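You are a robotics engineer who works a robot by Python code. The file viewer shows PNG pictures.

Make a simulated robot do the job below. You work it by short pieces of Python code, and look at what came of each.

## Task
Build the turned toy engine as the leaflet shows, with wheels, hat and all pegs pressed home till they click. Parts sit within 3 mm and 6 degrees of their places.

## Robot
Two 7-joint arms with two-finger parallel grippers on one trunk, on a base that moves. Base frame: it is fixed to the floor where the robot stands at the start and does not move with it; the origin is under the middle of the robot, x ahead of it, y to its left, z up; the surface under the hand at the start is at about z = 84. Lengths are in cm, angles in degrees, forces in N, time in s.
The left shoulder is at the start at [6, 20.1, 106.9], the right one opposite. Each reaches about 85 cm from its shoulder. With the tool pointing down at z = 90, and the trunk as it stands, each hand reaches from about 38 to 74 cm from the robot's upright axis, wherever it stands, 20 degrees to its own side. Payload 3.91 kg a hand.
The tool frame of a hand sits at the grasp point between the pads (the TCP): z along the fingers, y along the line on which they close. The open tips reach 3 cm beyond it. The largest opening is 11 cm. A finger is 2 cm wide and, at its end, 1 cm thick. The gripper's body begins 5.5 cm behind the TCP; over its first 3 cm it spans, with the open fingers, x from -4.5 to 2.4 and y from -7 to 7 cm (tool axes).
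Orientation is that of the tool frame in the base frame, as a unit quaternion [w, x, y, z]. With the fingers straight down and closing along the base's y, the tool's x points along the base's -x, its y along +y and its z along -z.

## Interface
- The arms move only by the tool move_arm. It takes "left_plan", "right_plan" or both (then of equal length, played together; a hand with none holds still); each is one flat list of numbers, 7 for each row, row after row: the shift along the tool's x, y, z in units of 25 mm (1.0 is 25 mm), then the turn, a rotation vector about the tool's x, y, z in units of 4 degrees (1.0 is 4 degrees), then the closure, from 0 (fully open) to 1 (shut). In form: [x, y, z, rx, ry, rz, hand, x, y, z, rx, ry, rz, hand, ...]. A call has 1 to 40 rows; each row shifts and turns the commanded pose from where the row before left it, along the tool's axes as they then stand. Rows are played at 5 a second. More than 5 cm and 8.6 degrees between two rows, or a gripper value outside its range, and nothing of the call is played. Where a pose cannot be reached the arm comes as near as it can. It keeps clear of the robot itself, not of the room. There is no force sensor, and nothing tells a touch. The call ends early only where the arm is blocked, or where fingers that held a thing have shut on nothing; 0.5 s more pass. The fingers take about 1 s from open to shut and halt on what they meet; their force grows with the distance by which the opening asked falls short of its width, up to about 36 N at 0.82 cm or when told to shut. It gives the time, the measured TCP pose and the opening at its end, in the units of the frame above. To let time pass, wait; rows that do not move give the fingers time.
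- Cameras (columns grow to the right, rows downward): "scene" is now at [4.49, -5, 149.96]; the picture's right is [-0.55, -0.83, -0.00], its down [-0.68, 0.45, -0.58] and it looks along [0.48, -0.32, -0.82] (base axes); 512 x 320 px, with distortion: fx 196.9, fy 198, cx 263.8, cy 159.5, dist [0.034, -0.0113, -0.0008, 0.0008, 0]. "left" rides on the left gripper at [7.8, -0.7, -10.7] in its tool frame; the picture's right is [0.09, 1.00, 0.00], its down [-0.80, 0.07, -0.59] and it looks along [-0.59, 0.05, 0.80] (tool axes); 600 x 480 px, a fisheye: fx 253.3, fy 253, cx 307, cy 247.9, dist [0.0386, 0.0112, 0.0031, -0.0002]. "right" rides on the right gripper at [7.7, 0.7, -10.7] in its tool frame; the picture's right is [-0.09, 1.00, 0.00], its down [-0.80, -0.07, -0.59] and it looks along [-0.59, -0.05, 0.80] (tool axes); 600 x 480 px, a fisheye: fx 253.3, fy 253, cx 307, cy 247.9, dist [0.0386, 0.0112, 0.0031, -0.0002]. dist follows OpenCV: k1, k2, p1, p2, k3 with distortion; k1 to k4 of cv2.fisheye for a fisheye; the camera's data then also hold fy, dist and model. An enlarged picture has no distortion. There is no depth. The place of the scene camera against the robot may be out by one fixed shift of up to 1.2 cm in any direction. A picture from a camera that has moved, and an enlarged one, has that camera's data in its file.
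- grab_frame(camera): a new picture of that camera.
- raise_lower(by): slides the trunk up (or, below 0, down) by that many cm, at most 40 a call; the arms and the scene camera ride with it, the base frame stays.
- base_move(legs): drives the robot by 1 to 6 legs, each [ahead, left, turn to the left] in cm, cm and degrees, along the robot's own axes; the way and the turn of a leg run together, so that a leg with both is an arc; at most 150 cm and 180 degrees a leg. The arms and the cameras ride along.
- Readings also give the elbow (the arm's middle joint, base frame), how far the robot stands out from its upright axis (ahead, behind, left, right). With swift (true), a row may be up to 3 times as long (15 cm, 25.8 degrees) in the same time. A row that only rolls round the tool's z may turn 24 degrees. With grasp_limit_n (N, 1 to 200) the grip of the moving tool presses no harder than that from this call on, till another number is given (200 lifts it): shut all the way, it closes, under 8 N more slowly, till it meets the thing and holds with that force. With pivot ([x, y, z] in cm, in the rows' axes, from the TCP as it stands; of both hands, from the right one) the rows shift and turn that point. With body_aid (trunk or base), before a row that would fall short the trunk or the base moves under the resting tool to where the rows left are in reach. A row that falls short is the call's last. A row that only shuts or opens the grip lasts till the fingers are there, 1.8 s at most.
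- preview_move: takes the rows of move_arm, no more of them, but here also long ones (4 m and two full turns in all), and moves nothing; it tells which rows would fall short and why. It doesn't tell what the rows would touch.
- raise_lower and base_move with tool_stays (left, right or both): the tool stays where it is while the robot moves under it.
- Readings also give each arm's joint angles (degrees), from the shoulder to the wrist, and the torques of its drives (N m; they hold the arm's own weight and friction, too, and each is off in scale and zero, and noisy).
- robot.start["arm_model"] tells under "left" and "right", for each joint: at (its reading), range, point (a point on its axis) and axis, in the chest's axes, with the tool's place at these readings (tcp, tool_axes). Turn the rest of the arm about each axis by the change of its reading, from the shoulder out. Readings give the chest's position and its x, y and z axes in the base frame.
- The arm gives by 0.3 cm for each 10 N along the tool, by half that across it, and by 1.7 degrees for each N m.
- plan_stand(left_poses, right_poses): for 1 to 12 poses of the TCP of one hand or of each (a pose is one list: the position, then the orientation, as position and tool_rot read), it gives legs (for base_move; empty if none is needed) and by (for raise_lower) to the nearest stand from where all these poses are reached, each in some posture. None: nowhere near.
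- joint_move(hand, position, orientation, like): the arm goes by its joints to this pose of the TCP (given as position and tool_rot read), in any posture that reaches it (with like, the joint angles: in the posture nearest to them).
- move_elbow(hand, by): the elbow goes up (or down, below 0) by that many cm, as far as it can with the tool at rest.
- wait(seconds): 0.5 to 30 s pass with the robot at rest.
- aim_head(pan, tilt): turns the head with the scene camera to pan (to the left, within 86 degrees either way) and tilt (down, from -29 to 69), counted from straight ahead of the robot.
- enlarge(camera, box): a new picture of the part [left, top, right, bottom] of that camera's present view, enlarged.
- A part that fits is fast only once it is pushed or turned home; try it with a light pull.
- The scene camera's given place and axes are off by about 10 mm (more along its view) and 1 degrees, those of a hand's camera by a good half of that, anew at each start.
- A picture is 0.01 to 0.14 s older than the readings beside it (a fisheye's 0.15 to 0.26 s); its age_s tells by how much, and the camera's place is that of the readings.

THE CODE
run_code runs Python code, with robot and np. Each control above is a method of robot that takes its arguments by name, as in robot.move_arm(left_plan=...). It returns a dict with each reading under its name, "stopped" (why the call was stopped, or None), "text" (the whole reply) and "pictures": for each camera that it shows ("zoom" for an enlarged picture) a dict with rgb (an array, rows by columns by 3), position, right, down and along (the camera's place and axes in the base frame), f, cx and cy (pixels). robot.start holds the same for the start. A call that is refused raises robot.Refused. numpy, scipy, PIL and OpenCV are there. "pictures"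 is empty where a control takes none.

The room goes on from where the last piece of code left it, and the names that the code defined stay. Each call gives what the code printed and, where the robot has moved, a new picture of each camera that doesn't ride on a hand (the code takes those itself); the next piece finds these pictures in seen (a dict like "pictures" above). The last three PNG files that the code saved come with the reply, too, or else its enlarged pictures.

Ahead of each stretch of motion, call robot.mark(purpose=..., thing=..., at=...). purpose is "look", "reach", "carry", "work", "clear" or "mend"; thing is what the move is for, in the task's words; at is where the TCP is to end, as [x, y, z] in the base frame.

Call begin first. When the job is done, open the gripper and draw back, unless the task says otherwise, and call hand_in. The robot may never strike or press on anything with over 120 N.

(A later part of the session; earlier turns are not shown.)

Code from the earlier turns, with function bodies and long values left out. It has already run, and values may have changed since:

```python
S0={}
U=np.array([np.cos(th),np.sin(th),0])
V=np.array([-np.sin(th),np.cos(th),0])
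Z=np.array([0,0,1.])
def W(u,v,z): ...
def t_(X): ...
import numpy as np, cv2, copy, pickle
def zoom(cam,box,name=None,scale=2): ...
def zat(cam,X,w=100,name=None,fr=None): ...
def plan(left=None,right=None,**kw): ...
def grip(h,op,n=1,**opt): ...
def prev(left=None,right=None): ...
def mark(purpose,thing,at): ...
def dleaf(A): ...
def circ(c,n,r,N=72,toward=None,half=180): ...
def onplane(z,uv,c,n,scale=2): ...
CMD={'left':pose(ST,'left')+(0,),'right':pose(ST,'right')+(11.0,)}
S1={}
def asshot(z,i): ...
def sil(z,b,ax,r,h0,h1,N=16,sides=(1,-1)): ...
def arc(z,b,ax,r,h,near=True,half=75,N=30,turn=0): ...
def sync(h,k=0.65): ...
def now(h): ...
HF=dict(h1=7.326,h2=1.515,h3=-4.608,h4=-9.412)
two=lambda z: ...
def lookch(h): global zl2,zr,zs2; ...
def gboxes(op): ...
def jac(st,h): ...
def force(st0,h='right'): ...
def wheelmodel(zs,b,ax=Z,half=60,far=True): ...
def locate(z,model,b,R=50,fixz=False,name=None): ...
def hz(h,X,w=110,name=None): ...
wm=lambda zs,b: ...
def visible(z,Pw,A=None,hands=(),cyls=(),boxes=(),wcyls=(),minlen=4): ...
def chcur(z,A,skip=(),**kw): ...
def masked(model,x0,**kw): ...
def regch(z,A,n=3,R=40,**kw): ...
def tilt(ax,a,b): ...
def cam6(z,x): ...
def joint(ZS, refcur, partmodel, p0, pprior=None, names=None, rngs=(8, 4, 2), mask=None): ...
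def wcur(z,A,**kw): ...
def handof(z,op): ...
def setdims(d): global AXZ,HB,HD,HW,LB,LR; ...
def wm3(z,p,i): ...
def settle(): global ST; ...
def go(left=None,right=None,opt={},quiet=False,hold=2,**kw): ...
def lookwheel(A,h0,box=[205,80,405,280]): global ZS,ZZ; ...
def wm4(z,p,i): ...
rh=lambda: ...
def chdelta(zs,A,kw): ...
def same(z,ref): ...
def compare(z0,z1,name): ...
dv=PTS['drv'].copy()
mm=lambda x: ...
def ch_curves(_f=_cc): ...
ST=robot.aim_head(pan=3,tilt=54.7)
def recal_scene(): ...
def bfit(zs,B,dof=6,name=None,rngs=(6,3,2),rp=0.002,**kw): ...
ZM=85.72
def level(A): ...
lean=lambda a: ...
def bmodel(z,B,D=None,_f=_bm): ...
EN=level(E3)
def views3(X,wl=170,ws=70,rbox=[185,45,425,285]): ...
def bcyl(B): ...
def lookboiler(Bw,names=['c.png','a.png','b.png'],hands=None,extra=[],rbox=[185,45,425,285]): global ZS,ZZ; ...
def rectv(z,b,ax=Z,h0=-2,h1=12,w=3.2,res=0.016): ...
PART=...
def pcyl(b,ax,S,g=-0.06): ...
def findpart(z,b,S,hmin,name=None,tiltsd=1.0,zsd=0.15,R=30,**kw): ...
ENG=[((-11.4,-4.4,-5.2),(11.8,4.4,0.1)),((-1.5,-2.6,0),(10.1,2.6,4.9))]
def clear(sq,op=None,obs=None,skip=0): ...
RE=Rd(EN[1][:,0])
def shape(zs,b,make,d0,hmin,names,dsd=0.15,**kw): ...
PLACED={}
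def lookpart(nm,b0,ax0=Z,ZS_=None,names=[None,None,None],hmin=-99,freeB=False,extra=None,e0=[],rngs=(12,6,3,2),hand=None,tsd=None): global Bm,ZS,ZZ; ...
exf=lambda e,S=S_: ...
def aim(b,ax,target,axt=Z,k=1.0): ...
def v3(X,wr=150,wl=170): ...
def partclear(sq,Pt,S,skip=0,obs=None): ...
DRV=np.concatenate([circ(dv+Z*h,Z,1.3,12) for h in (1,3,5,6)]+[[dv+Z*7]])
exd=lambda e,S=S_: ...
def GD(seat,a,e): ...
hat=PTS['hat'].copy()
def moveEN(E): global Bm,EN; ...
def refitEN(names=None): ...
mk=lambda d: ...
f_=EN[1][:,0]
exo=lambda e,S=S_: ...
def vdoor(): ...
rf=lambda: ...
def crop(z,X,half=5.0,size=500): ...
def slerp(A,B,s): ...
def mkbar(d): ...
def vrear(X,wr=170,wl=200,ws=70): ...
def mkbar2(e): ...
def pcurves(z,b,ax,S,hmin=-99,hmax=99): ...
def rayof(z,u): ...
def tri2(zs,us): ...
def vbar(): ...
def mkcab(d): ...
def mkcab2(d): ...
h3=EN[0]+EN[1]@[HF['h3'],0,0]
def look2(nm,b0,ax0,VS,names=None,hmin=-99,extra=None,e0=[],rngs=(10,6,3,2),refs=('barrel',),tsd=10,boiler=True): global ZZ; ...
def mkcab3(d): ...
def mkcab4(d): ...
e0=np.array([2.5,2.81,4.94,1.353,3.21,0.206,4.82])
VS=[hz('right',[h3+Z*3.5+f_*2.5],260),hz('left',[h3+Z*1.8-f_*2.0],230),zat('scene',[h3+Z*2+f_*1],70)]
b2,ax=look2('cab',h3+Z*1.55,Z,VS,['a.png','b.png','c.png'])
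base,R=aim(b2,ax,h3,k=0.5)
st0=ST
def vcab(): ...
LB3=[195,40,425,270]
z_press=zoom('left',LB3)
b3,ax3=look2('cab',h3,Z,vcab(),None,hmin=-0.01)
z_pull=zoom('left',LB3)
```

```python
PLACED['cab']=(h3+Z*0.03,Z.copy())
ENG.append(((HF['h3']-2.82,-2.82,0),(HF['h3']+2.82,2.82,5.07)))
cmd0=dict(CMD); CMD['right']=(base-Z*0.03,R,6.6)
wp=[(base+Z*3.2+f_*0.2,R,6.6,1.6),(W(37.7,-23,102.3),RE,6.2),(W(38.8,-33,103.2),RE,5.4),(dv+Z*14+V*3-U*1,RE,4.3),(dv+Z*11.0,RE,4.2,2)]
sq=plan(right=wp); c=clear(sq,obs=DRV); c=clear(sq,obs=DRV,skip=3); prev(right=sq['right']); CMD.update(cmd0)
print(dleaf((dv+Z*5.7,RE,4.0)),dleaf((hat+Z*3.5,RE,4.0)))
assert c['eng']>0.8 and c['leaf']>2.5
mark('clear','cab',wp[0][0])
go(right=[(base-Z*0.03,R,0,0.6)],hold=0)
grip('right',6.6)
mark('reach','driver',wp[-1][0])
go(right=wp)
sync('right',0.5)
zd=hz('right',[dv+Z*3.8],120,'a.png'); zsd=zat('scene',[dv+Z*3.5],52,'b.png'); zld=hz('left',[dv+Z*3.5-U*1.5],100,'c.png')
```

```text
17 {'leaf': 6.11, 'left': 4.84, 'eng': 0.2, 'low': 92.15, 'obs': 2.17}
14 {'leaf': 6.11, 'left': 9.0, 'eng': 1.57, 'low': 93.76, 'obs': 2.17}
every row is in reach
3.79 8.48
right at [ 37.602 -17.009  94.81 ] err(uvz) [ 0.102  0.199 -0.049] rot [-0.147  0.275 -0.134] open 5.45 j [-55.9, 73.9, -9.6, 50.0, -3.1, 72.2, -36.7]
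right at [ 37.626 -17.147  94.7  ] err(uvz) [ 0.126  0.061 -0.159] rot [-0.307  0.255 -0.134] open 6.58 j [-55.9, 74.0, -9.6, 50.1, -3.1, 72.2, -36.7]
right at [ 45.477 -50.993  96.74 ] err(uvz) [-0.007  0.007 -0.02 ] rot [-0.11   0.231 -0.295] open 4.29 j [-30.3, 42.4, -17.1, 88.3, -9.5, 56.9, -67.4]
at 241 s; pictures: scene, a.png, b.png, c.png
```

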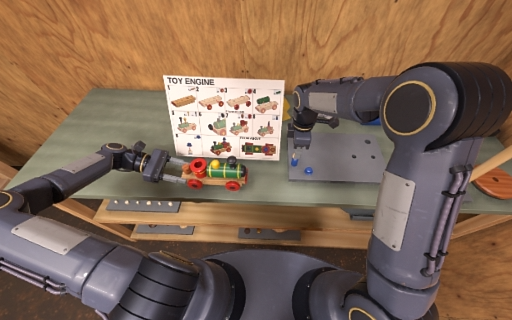

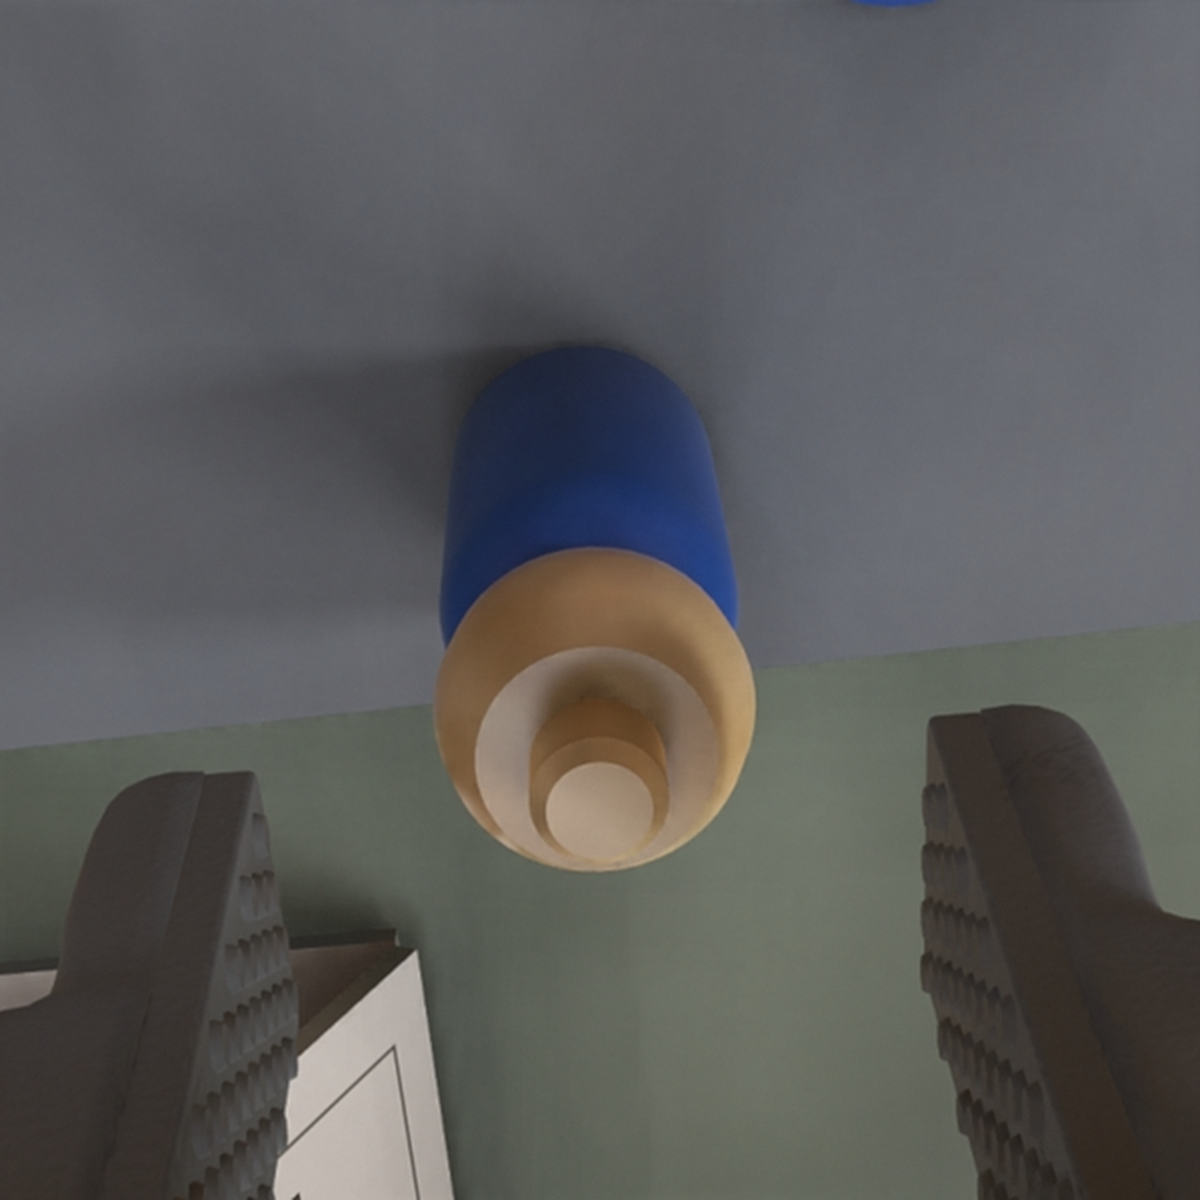

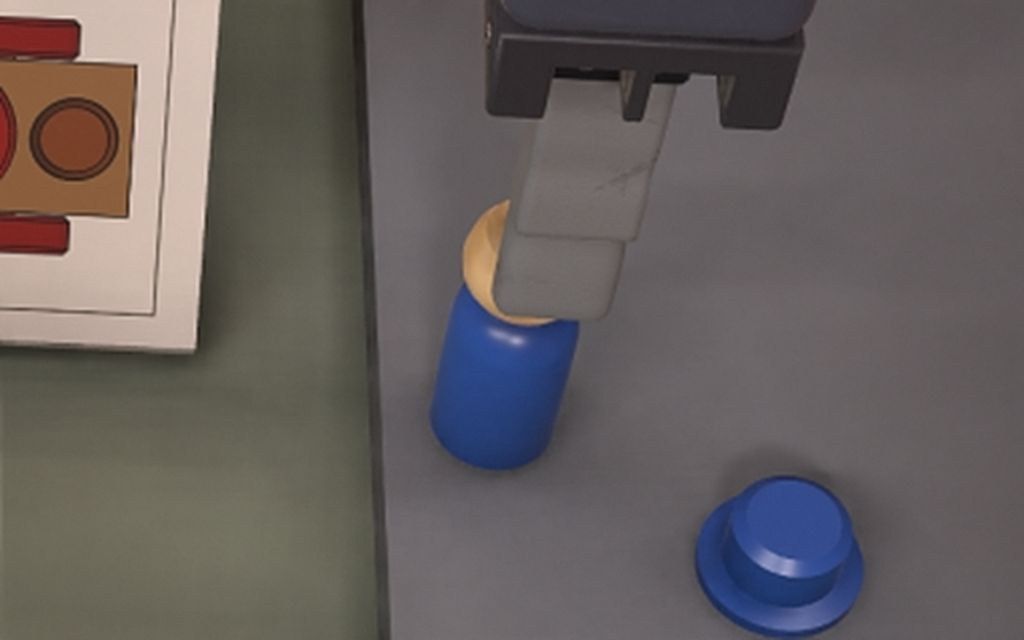

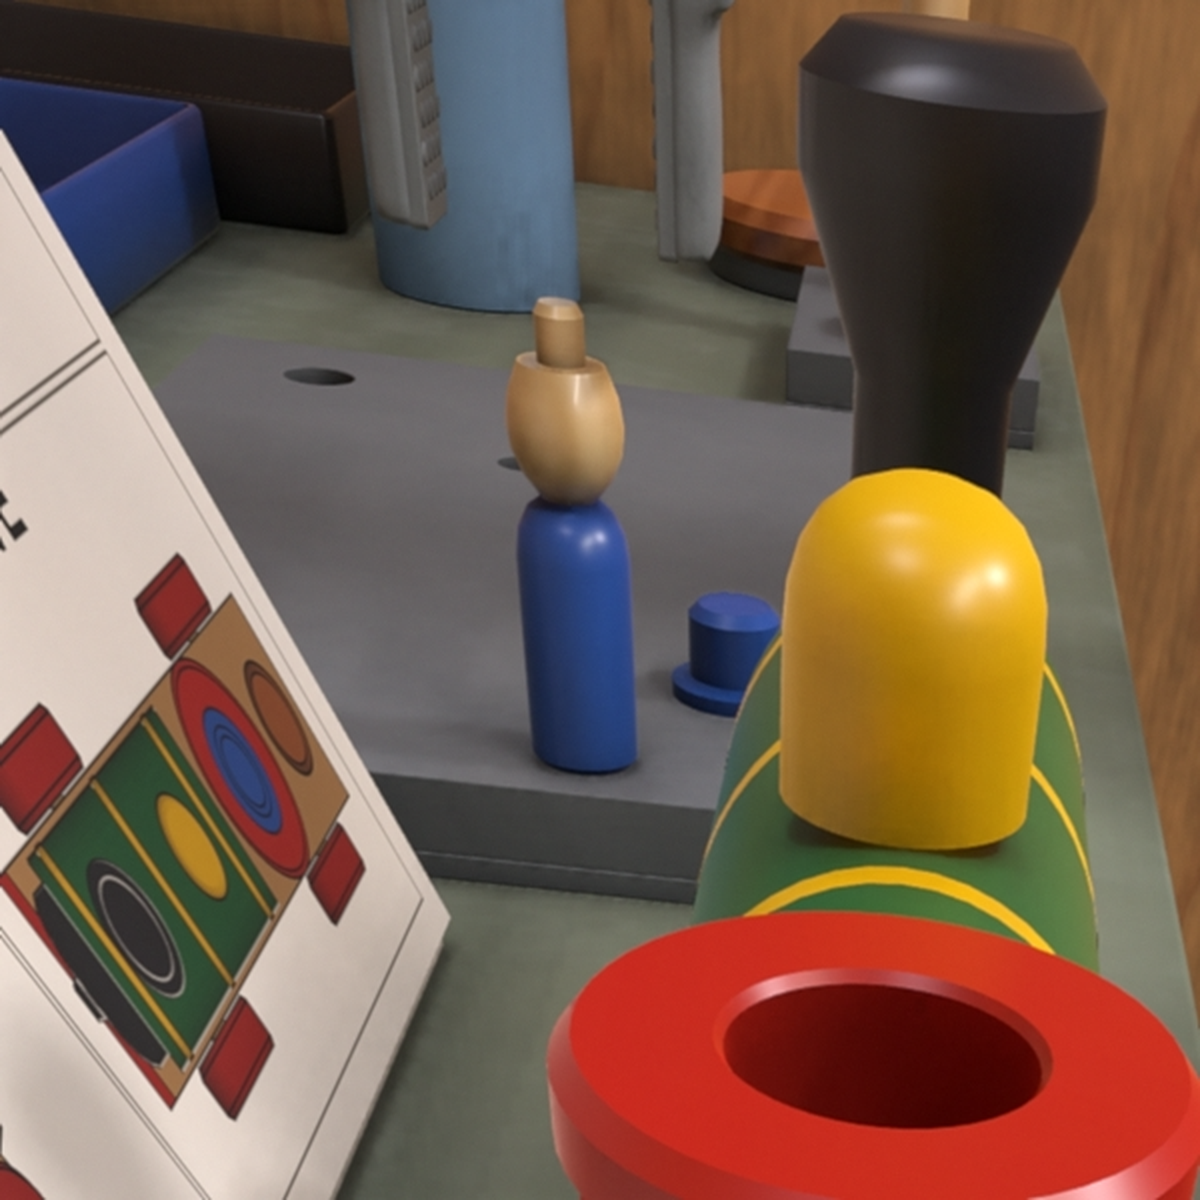

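```python
_pc=pcurves
def sphere(z,c,r,ax,n=24,a0=-35,a1=35):
    d=c-z['position']; L=np.linalg.norm(d); d=d/L; e1=np.cross(d,ax); e1/=np.linalg.norm(e1); e2=np.cross(e1,d)
    if e2@ax<0: e2=-e2
    cc=c-d*r*r/L; rr=r*np.sqrt(1-(r/L)**2); a=np.radians(np.linspace(a0,a1,n))
    return [(z,cc+rr*(s*np.cos(a)[:,None]*e1+np.sin(a)[:,None]*e2)) for s in (1,-1)]
def pcurves(z,b,ax,S,hmin=-99,hmax=99):
    m=_pc(z,b,ax,[s for s in S if 'o' not in s[3]],hmin,hmax)
    for r,h0,h1,e in S:
        if 'o' in e: m+=sphere(z,b+ax*(h0+h1)/2,r,ax)
    return m
def pcyl(b,ax,S,g=-0.06): return [(b,ax,r+g,h0-g,h1+g) for r,h0,h1,e in S if 'c' not in e and 'o' not in e]
def mkdrv(d):
    rb,rs,hs,rf,hf,rp,H,rt=d
    return [(rb,0.12,3.1,'sn'),(0.9,3.1,3.7,''),(rs,hs-0.3,hs+0.3,'o'),(1.1,hs-0.55,hs+0.55,''),(rf,hf-0.2,hf,'c'),(rf-0.03,hs,hf,''),(rp,hf,H-0.2,'su'),(rt,H-0.15,H,'c')]
c=onplane(zd,np.array([600,810])/2,dv+Z*6.83,Z,1); print(t_(c))
db,Sd=shape([zd,zld,zsd],np.r_[c[:2],ZM],mkdrv,[1.27,1.28,5.0,0.93,5.9,0.5,6.87,0.39],-1,'a.png',hands=[now('right')])
print(t_(db))
zh=hz('right',[hat+Z*0.9],100)
def mkhat(d):
    rb,tb,rc,hc,H,rt=d
    return [(rb,0,tb,'snuf'),(rc,tb,hc,'snu'),(rt,H-0.15,H,'c'),(rt,hc,H,'')]
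zsh=zat('scene',[hat+Z*1],52)
hb_,Sh=shape([zh,zsh,asshot(S1['hat'],12)],hat,mkhat,[1.6,0.27,1.12,1.5,1.73,0.9],-1,'b.png',hands=[]); print(t_(hb_))
```

```text
[ 45.478 -50.896  92.59 ]
fit n 627 / 632 median px 0.29
[ 1.4 -0.7 -0.5 -1. ] [1.24  1.225 5.378 0.905 6.251 0.497 7.08  0.384]
[ 45.486 -50.987  85.72 ]
fit n 756 / 796 median px 0.2
[-0.6 -0.7  1.1  1.4] [1.606 0.301 1.151 1.468 1.687 0.903]
[ 42.4   -56.437  85.72 ]
at 241 s; pictures: a.png, b.png
```

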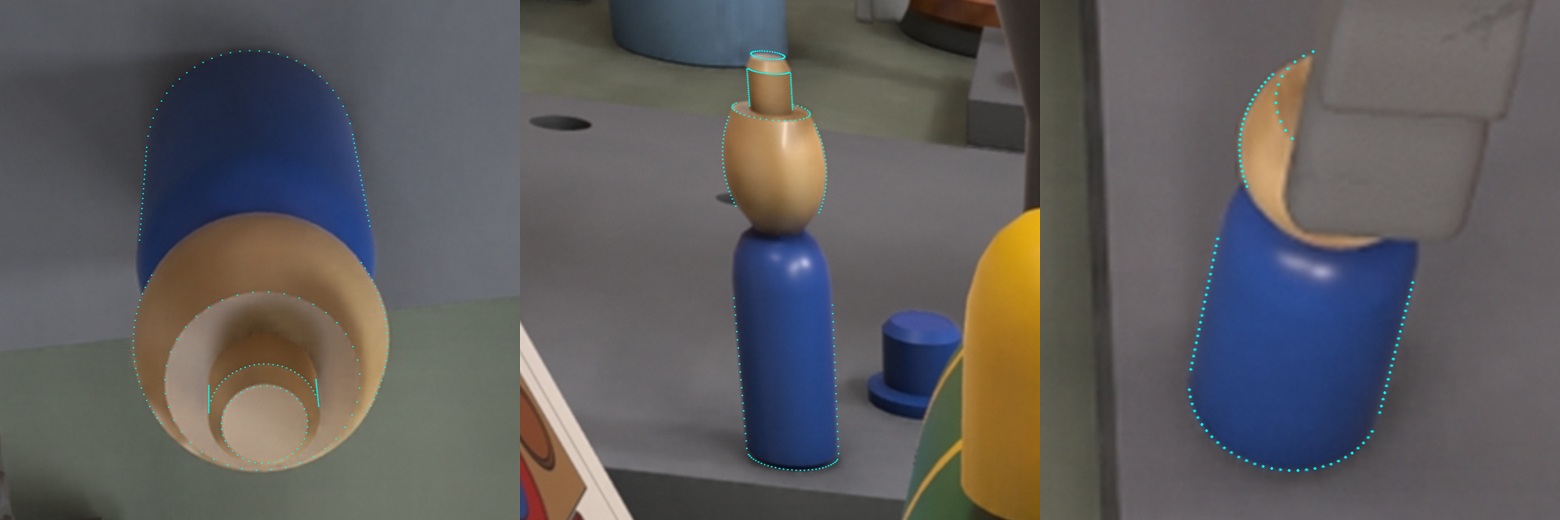

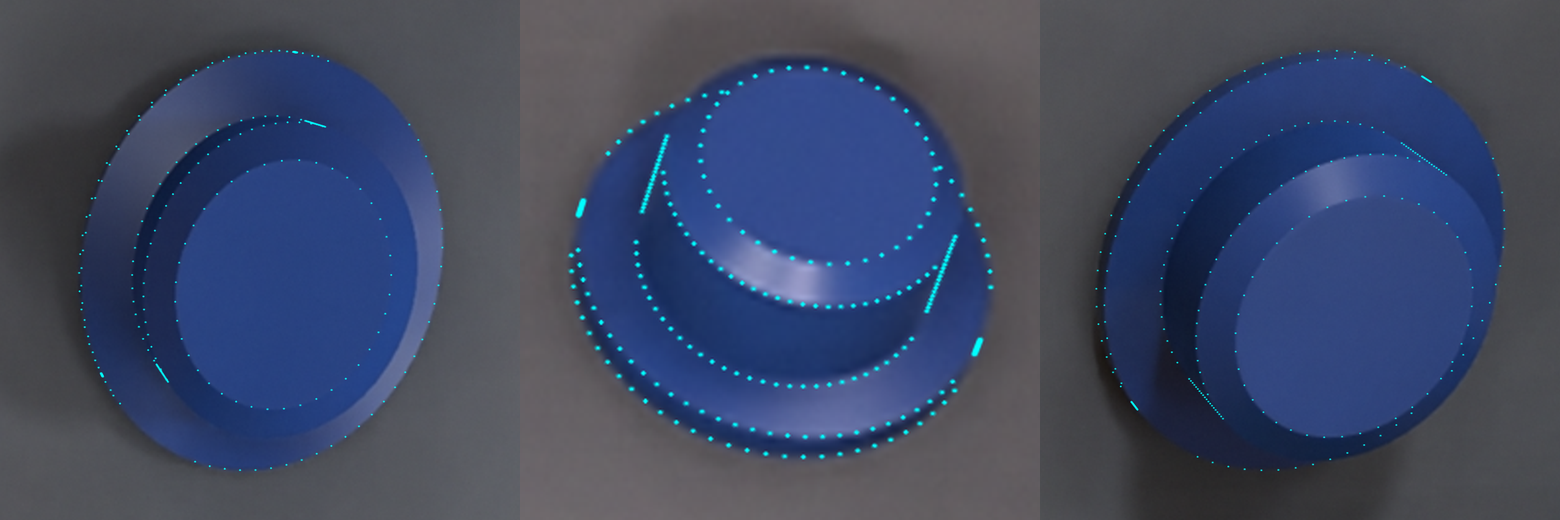

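```python
DD=[1.24,1.225,5.378,0.905,6.251,0.497,7.08,0.384]; PART['driver']=mkdrv(DD)
DH=[1.606,0.301,1.151,1.468,1.687,0.903]; PART['hat']=mkhat(DH); hat=hb_.copy()
o=refitEN()
G=db+Z*5.75
mark('reach','driver',G)
go(right=[(G,RE,3.7,1.5)],hold=0)
grip('right',0,n=2)
assert 2.1<ST['right_opening']<2.7
z=hz('right',[db+Z*3.8],170)
b1,ax1=findpart(z,db,PART['driver'],-0.01,'a.png',hands=[now('right')])
Pt=CMD['right'][1].T@(b1-CMD['right'][0]); At=CMD['right'][1].T@ax1; print(Pt,At)
ctop=h3+Z*5.05; DEP=2.26
KC=-EN[1][:,1]*0.24+Z*0.0
E=ctop+Z*0.7-RE@Pt+KC
wp=[(G+Z*3,RE,0,1.6),(W(42.5,-43,103),RE,0),(W(39.3,-31,106.2),RE,0),(E+Z*4.6+f_*4.0,RE,0),(E+Z*2.0+f_*0.2,RE,0,2.2),(E,RE,0,1.0)]
sq=plan(right=wp); clear(sq,op=2.5); partclear(sq,Pt,PART['driver']); prev(right=sq['right'])
```

```text
fit n 86 / 86 median px 0.16
left (array([ 0.009, -0.005,  0.014]), array([-0.18,  0.04,  0.06]))
fit n 123 / 124 median px 0.22
scene (array([-0.007, -0.146,  0.258]), array([-0.04, -0.88, -0.28]))
right at [ 45.499 -50.874  91.37 ] err(uvz) [ 0.013  0.113 -0.1  ] rot [-0.141 -0.18   0.278] open 3.7 j [-27.8, 47.5, -16.2, 90.5, -9.7, 49.0, -67.6]
right at [ 45.506 -50.903  91.38 ] err(uvz) [ 0.02   0.084 -0.09 ] rot [-0.071 -0.09   0.278] open 2.35 j [-27.8, 47.5, -16.3, 90.4, -9.7, 49.1, -67.6]
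fit n 166 / 185 median px 0.33
found [ 45.494 -51.08   85.733] moved [ 0.008 -0.093  0.013] tilt [-0.01  0.1 ]
[ 0.093 -0.008  5.737] [-0.002  0.    -1.   ]
19 {'leaf': 3.93, 'left': 9.31, 'eng': 3.42, 'low': 88.77}
part to engine [16.5 16.5 15.9 14.7 12.9 10.4  8.2  6.5  4.2  1.8  1.9  1.8  3.1  2.3  2.5  2.3  1.5  1.   0.8] leaf 5.3 obs 99.0
every row is in reach
at 244 s; pictures: scene, a.png
```

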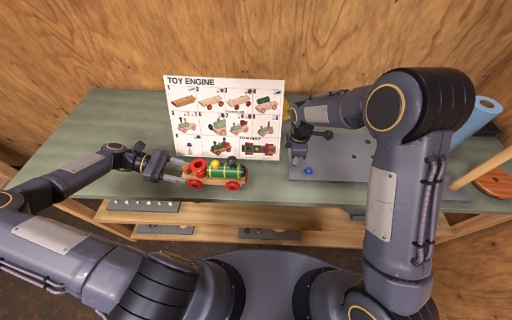

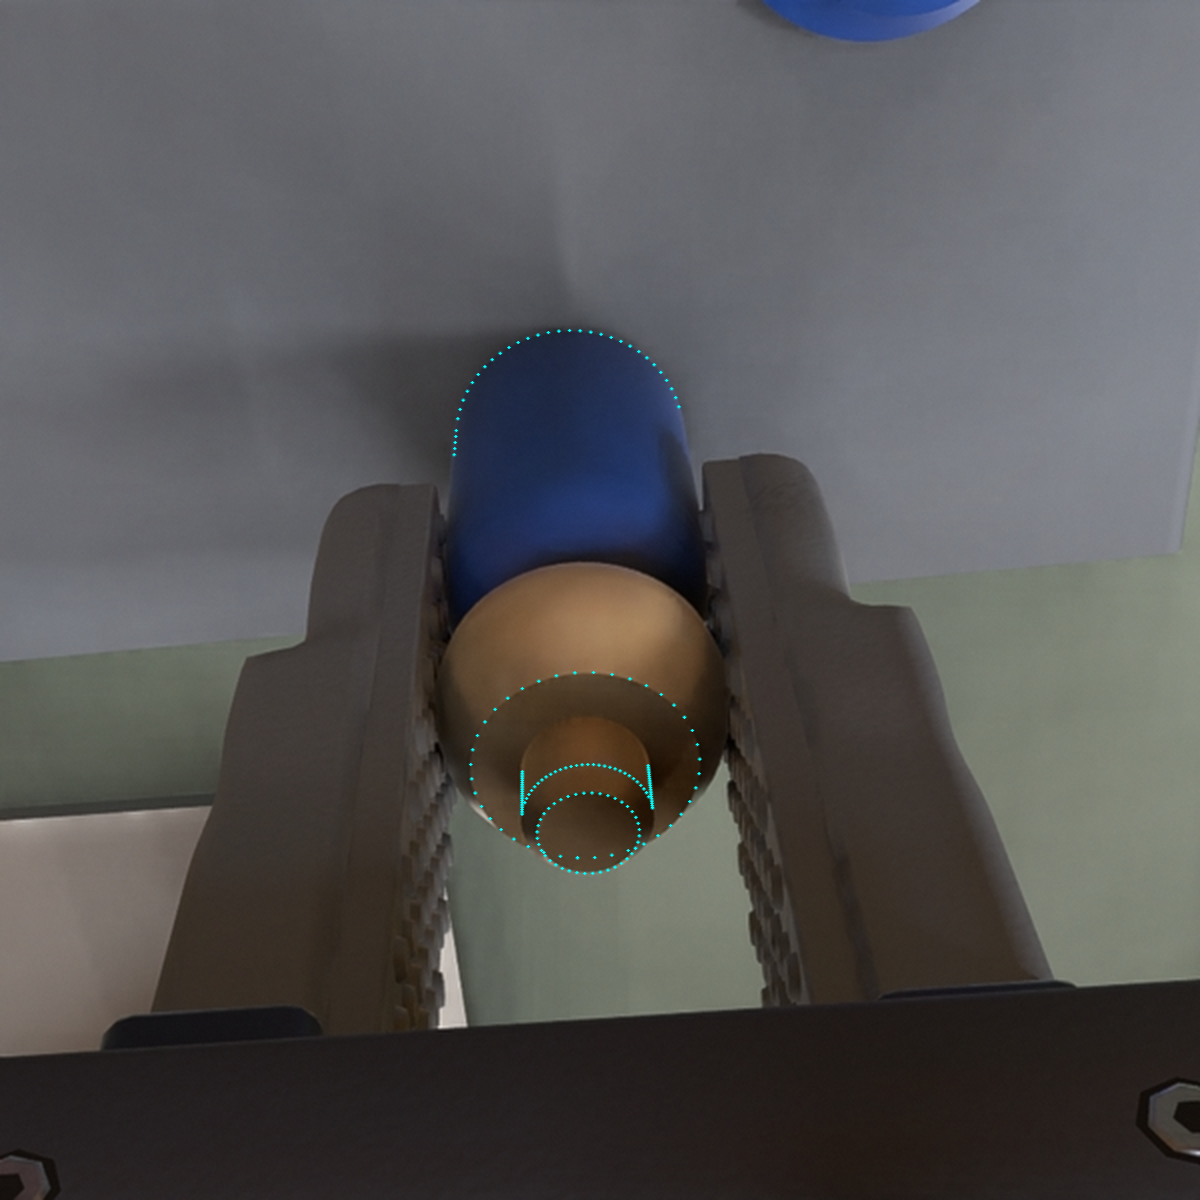

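```python
mark('carry','driver',E-Z*(0.7+DEP))
go(right=wp)
def vtop(h=0): return [hz('right',[ctop+Z*(1.0+h)+f_*2.0],230),hz('left',[ctop+Z*(-0.3+h*0.5)-f_*1.5],290),zat('scene',[ctop+Z*0+f_*1],70)]
b2,ax=look2('driver',ctop+Z*0.7,Z,vtop(),['a.png','b.png','c.png'],refs=('barrel','cab'))
print('seat-hole',EN[1].T@(b2-ctop))
```

```text
right at [ 37.476 -17.04  100.27 ] err(uvz) [-0.026  0.182 -0.28 ] rot [-0.071 -0.09   0.278] open 2.35 j [-56.9, 70.6, -9.7, 46.0, -3.0, 79.6, -37.1]
fit n 1789 / 1822 median px 0.26
  right [ 0.121 -0.033 -0.019] [-1.6  0.4 -2.7]
  left [ 0.017  0.092 -0.025] [4.  1.  2.6]
  scene [-0.067  0.182  0.343] [-1.1  4.4 -1.3]
driver seat in engine frame [-4.504 -0.107  5.828] axis [ 0.   -0.13 -0.  ] moved [-0.107 -0.071  0.078] extra []
seat-hole [ 0.071 -0.107  0.778]
at 248 s; pictures: scene, a.png, b.png, c.png
```

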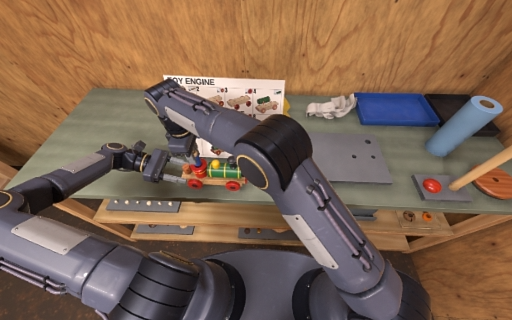

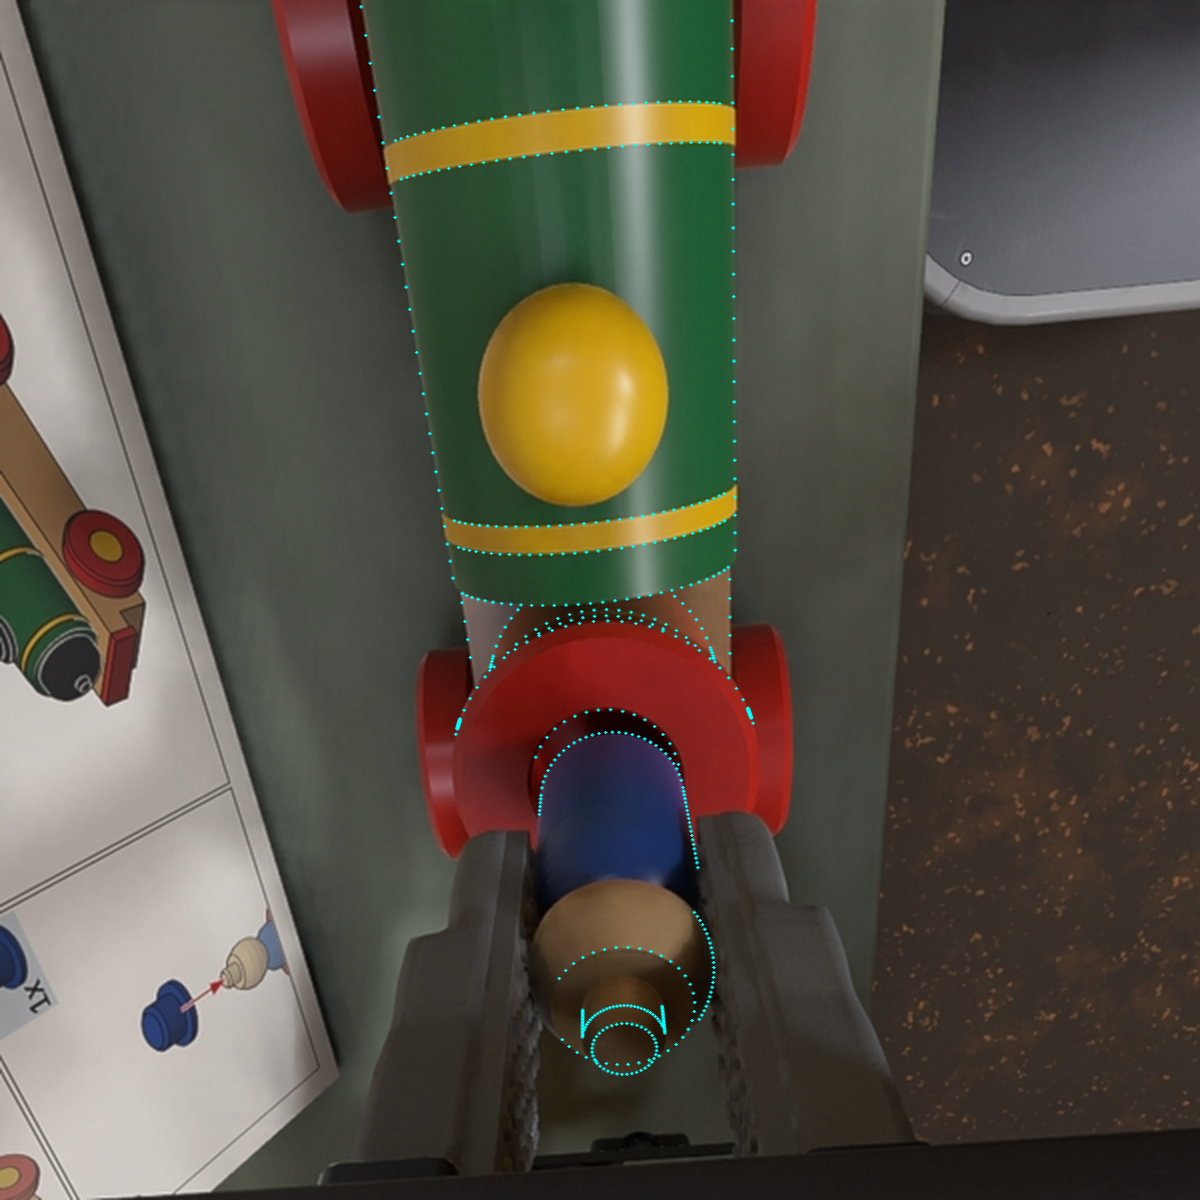

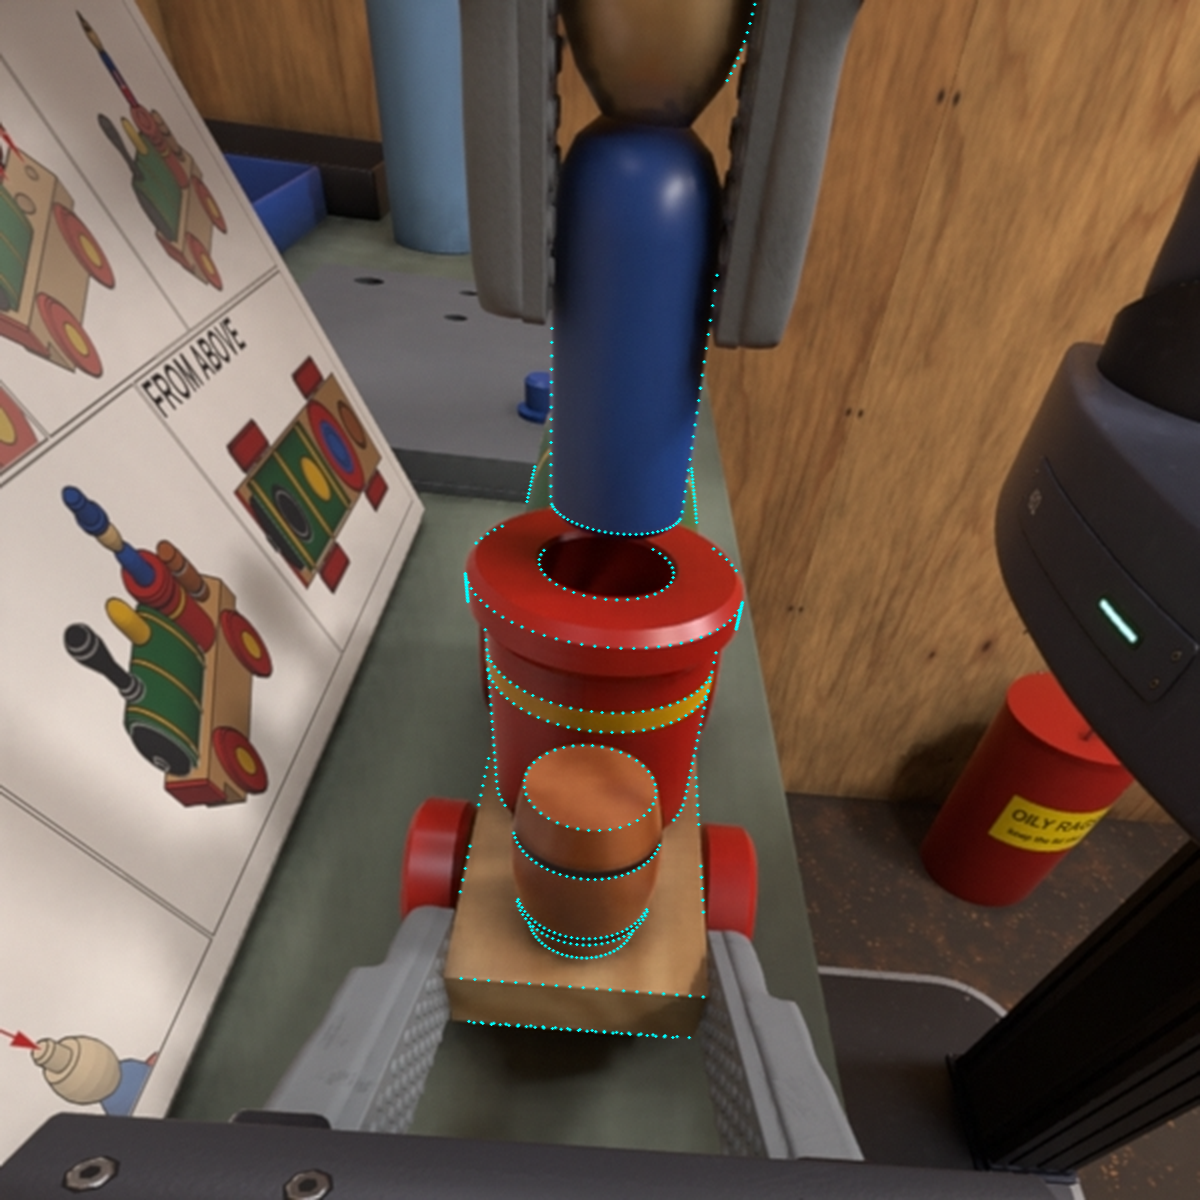

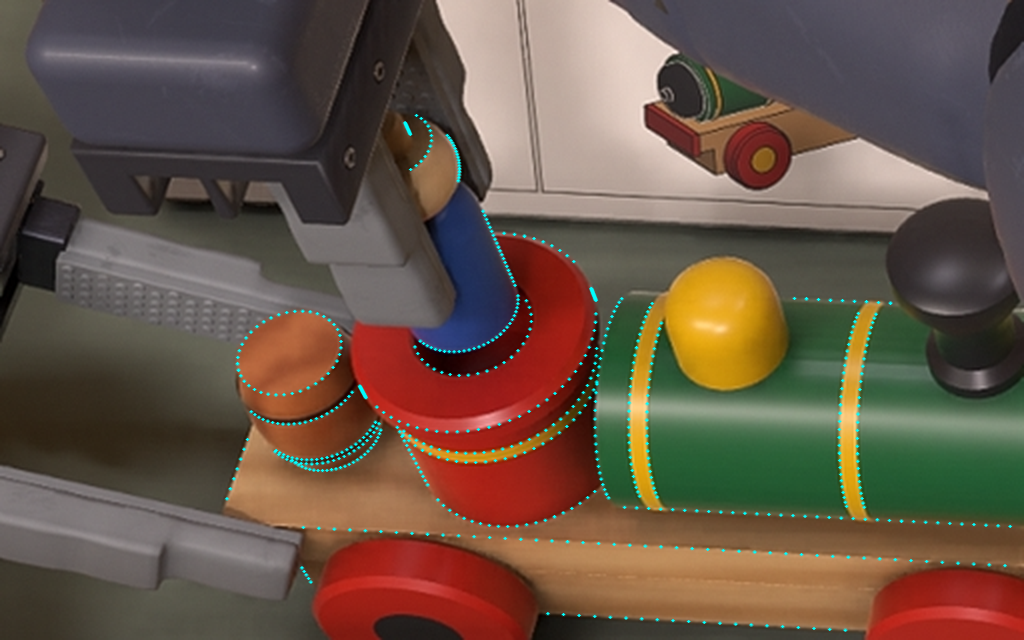

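```python
dseat=ctop-Z*DEP
base,R=aim(b2,ax,dseat,k=0.5)
mark('work','driver',base)
st0=ST
go(right=[(base+Z*(DEP+0.3),R,0,0.3),(base+Z*0.6,R,0,0.5),(base-Z*0.15,R,0,0.3)])
print(rh(),force(st0),force(st0,'left'))
b3,ax3=look2('driver',dseat,Z,vtop(),[None,'b.png','c.png'],refs=('barrel','cab'),hmin=2.3,rngs=(14,8,4,2))
print('seat-floor',EN[1].T@(b3-dseat))
```

```text
right at [ 37.694 -16.965  97.45 ] err(uvz) [0.08  0.186 0.088] rot [-0.069 -0.155  0.278] open 2.35 j [-56.3, 72.3, -9.5, 48.2, -3.2, 75.6, -37.0]
-0.05 [-0.6 -0.6  3.8] [ 0.3  0.5 -0.4]
Traceback (most recent call last):
  File "code109", line 7, in <module>
    b3,ax3=look2('driver',dseat,Z,vtop(),[None,'b.png','c.png'],refs=('barrel','cab'),hmin=2.3,rngs=(14,8,4,2))
           ~~~~~^^^^^^^^^^^^^^^^^^^^^^^^^^^^^^^^^^^^^^^^^^^^^^^^^^^^^^^^^^^^^^^^^^^^^^^^^^^^^^^^^^^^^^^^^^^^^^^
  File "code101", line 16, in look2
    p,ZZ=joint(VS,ref,model,p0,pprior=lambda p:np.r_[(p[5:]-e0)/0.3,p[3:5]/tsd],names=names or [None]*len(VS),rngs=rngs)
         ~~~~~^^^^^^^^^^^^^^^^^^^^^^^^^^^^^^^^^^^^^^^^^^^^^^^^^^^^^^^^^^^^^^^^^^^^^^^^^^^^^^^^^^^^^^^^^^^^^^^^^^^^^^^^^^
  File "code101", line 15, in model
    return pick(z,bmodel(z,Bm),bm[i])+sum([pick(z,pcurves(z,*PLACED[k],PART[k],-0.01),rm[k][i]) for k in refs],[])+pick(z,pcurves(z,p[:3],tilt(ax0,*p[3:5]),Sx(p),hmin),pm[i])
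                                                                                                                   ~~~~^^^^^^^^^^^^^^^^^^^^^^^^^^^^^^^^^^^^^^^^^^^^^^^^^^^^^^^
  File "code101", line 13, in <lambda>
    pick=lambda z,cs,ms:[(z,C[j]) for (_,C),jj in zip(cs,ms) for j in jj]
                            ~^^^
IndexError: index 24 is out of bounds for axis 0 with size 24
at 251 s; pictures: scene, 867_zoom.png, 869_zoom.png, 871_zoom.png
```

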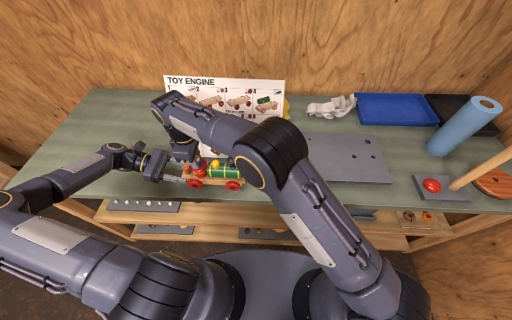

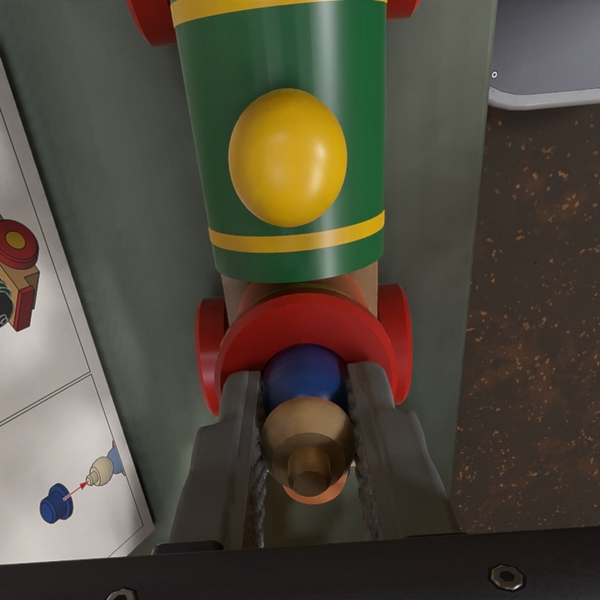

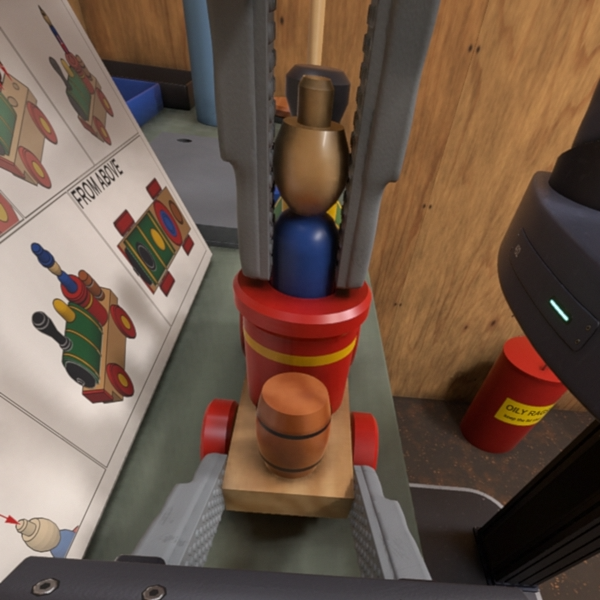

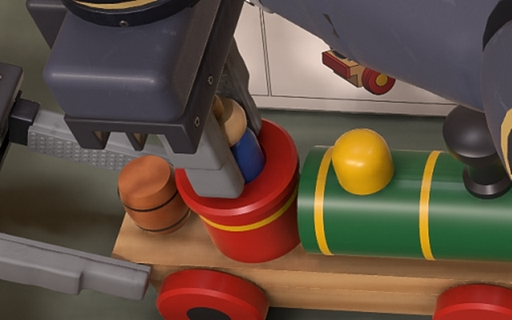

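```python
def pcurves(z,b,ax,S,hmin=-99,hmax=99):
    m=[]
    for r,h0,h1,e in S:
        if 'o' in e: m+=sphere(z,b+ax*(h0+h1)/2,r,ax); continue
        lo,hi=max(h0,hmin),min(h1,hmax)
        if hi-lo<0.1 and (lo!=h0 or hi!=h1): continue
        up=(z['position']-b)@ax
        if 's' in e: m+=sil(z,b,ax,r,lo+.04,hi-.04,20)
        if 'n' in e and h0>=hmin: m+=arc(z,b,ax,r,h0,up>h0,half=75)
        if 'f' in e and h1<=hmax: m+=arc(z,b,ax,r,h1,up<h1,half=75)
        if 'u' in e and h1<=hmax: m+=arc(z,b,ax,r,h1,True,half=70)
        if 'c' in e: m+=[(z,circ(b+ax*h1,ax,r,40))]
    return m
b3,ax3=look2('driver',dseat+Z*0.05,Z,vtop(),[None,'b.png',None],refs=('barrel','cab'),hmin=2.3,rngs=(10,6,3,2))
print('seat-floor',EN[1].T@(b3-dseat))
zoom('left',[250,50,360,160],'a.png')
print(S0.keys(),S1.keys())
```

```text
fit n 1611 / 1675 median px 0.28
  right [ 0.139 -0.05   0.175] [ 0.3 -0.4 -2.8]
  left [ 0.005  0.072 -0.024] [3.1 0.4 1.9]
  scene [0.004 0.012 0.225] [-1.3  2.  -0.2]
driver seat in engine frame [-4.567  0.082  2.876] axis [ 0.51 -0.57 -0.01] moved [ 0.082 -0.008  0.036] extra []
seat-floor [0.008 0.082 0.086]
dict_keys(['ch_s', 'ch_l', 'ch_r', 'leaf_r', 'p1_s', 'p2_s', 'p1_r', 'p0_s', 'p0_r', 'L', 'R', 'S', 'fR1', 'fR2', 'hand_s', 'fL1', 'fL2']) dict_keys(['a', 'b', 'L1', 'R1', 'ch', 'door', 'boil', 'hat', 'drv', 'ax1', 'ax2'])
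at 251 s; pictures: b.png, a.png
```

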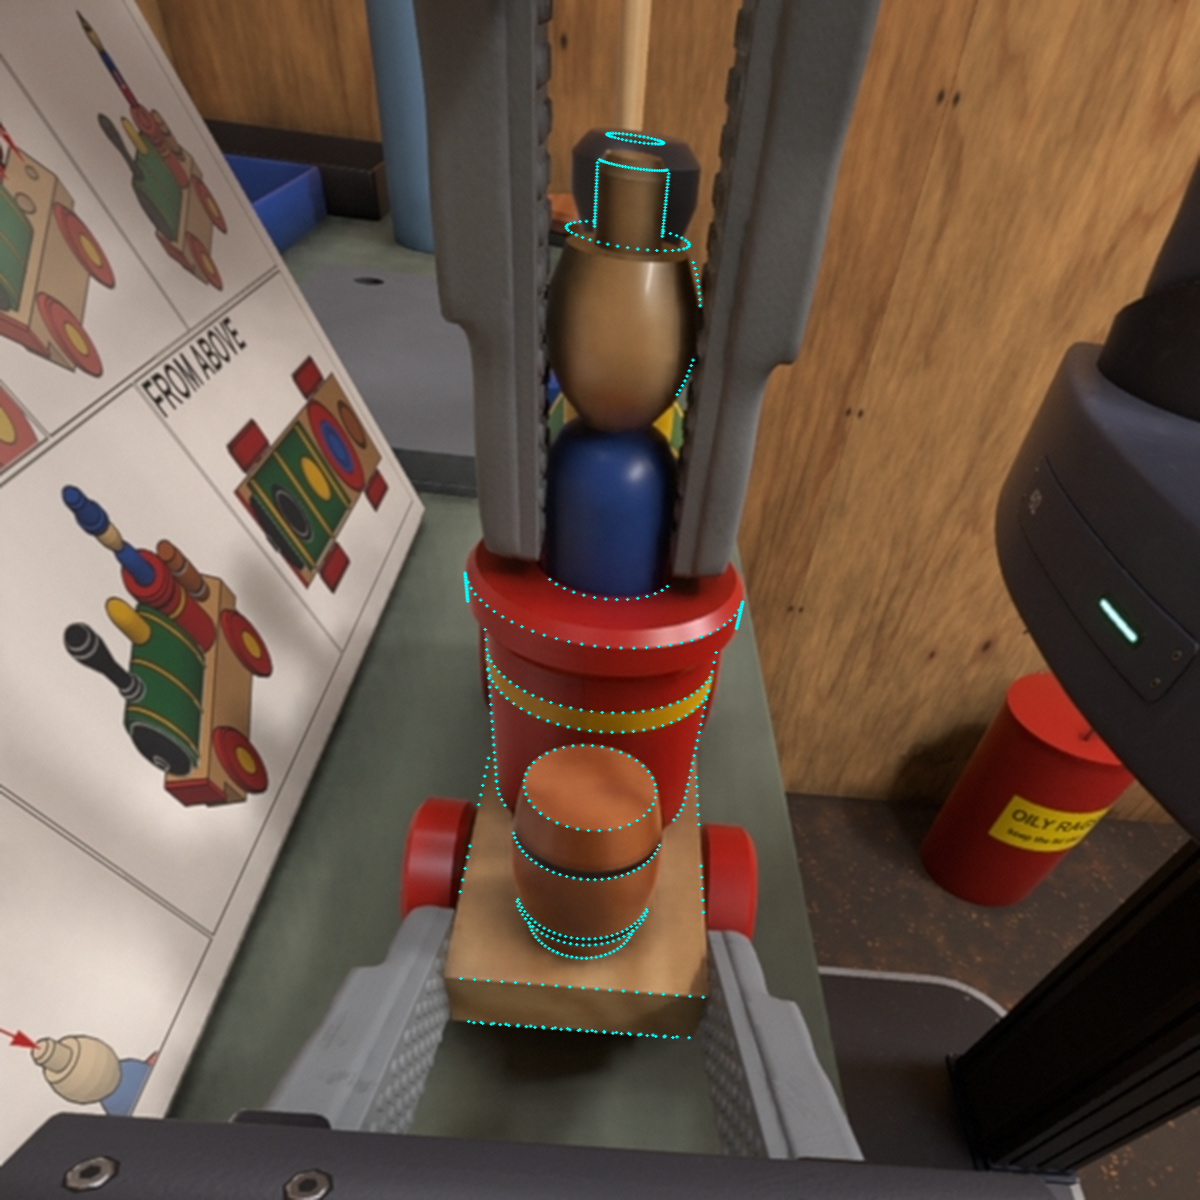

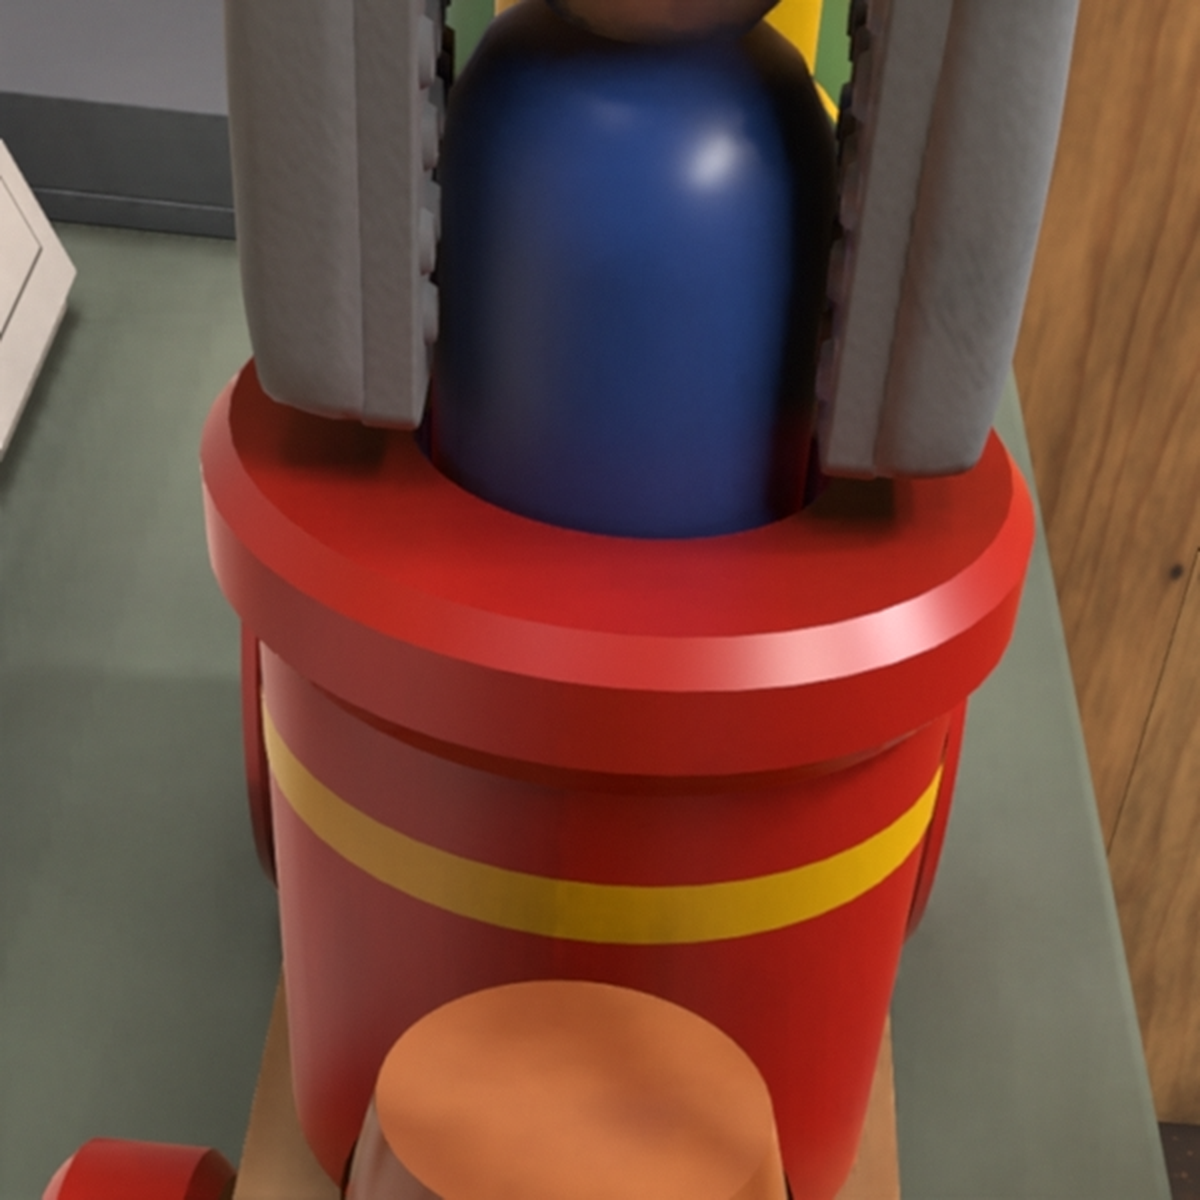

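```python
LB4=[215,0,405,190]
z_pre=zoom('left',LB4)
go(right=[(base-Z*0.9,R,0,0.28)])
print('press',rh(),force(st0),force(st0,'left'))
z_press=zoom('left',LB4); compare(z_pre,z_press,'a.png')
go(right=[(base+Z*0.35,R,0,0.35)])
print('pull',rh(),force(st0),force(st0,'left'))
z_pull=zoom('left',LB4); compare(z_press,z_pull,'b.png')
```

```text
right at [ 37.699 -16.943  97.42 ] err(uvz) [0.085 0.208 0.808] rot [ 0.021 -0.226  0.278] open 2.35 j [-56.2, 72.5, -9.4, 47.9, -3.3, 75.6, -37.0]
press -0.08 [-2.1 -2.5 17.5] [ 1.   2.  -1.4]
right at [ 37.653 -16.965  97.77 ] err(uvz) [ 0.039  0.186 -0.092] rot [-0.069 -0.155  0.278] open 2.35 j [-56.4, 72.1, -9.4, 48.0, -3.3, 76.0, -36.9]
pull 0.23 [-0.1 -0.2  0. ] [ 0.1  0.1 -0.8]
at 254 s; pictures: scene, a.png, b.png
```

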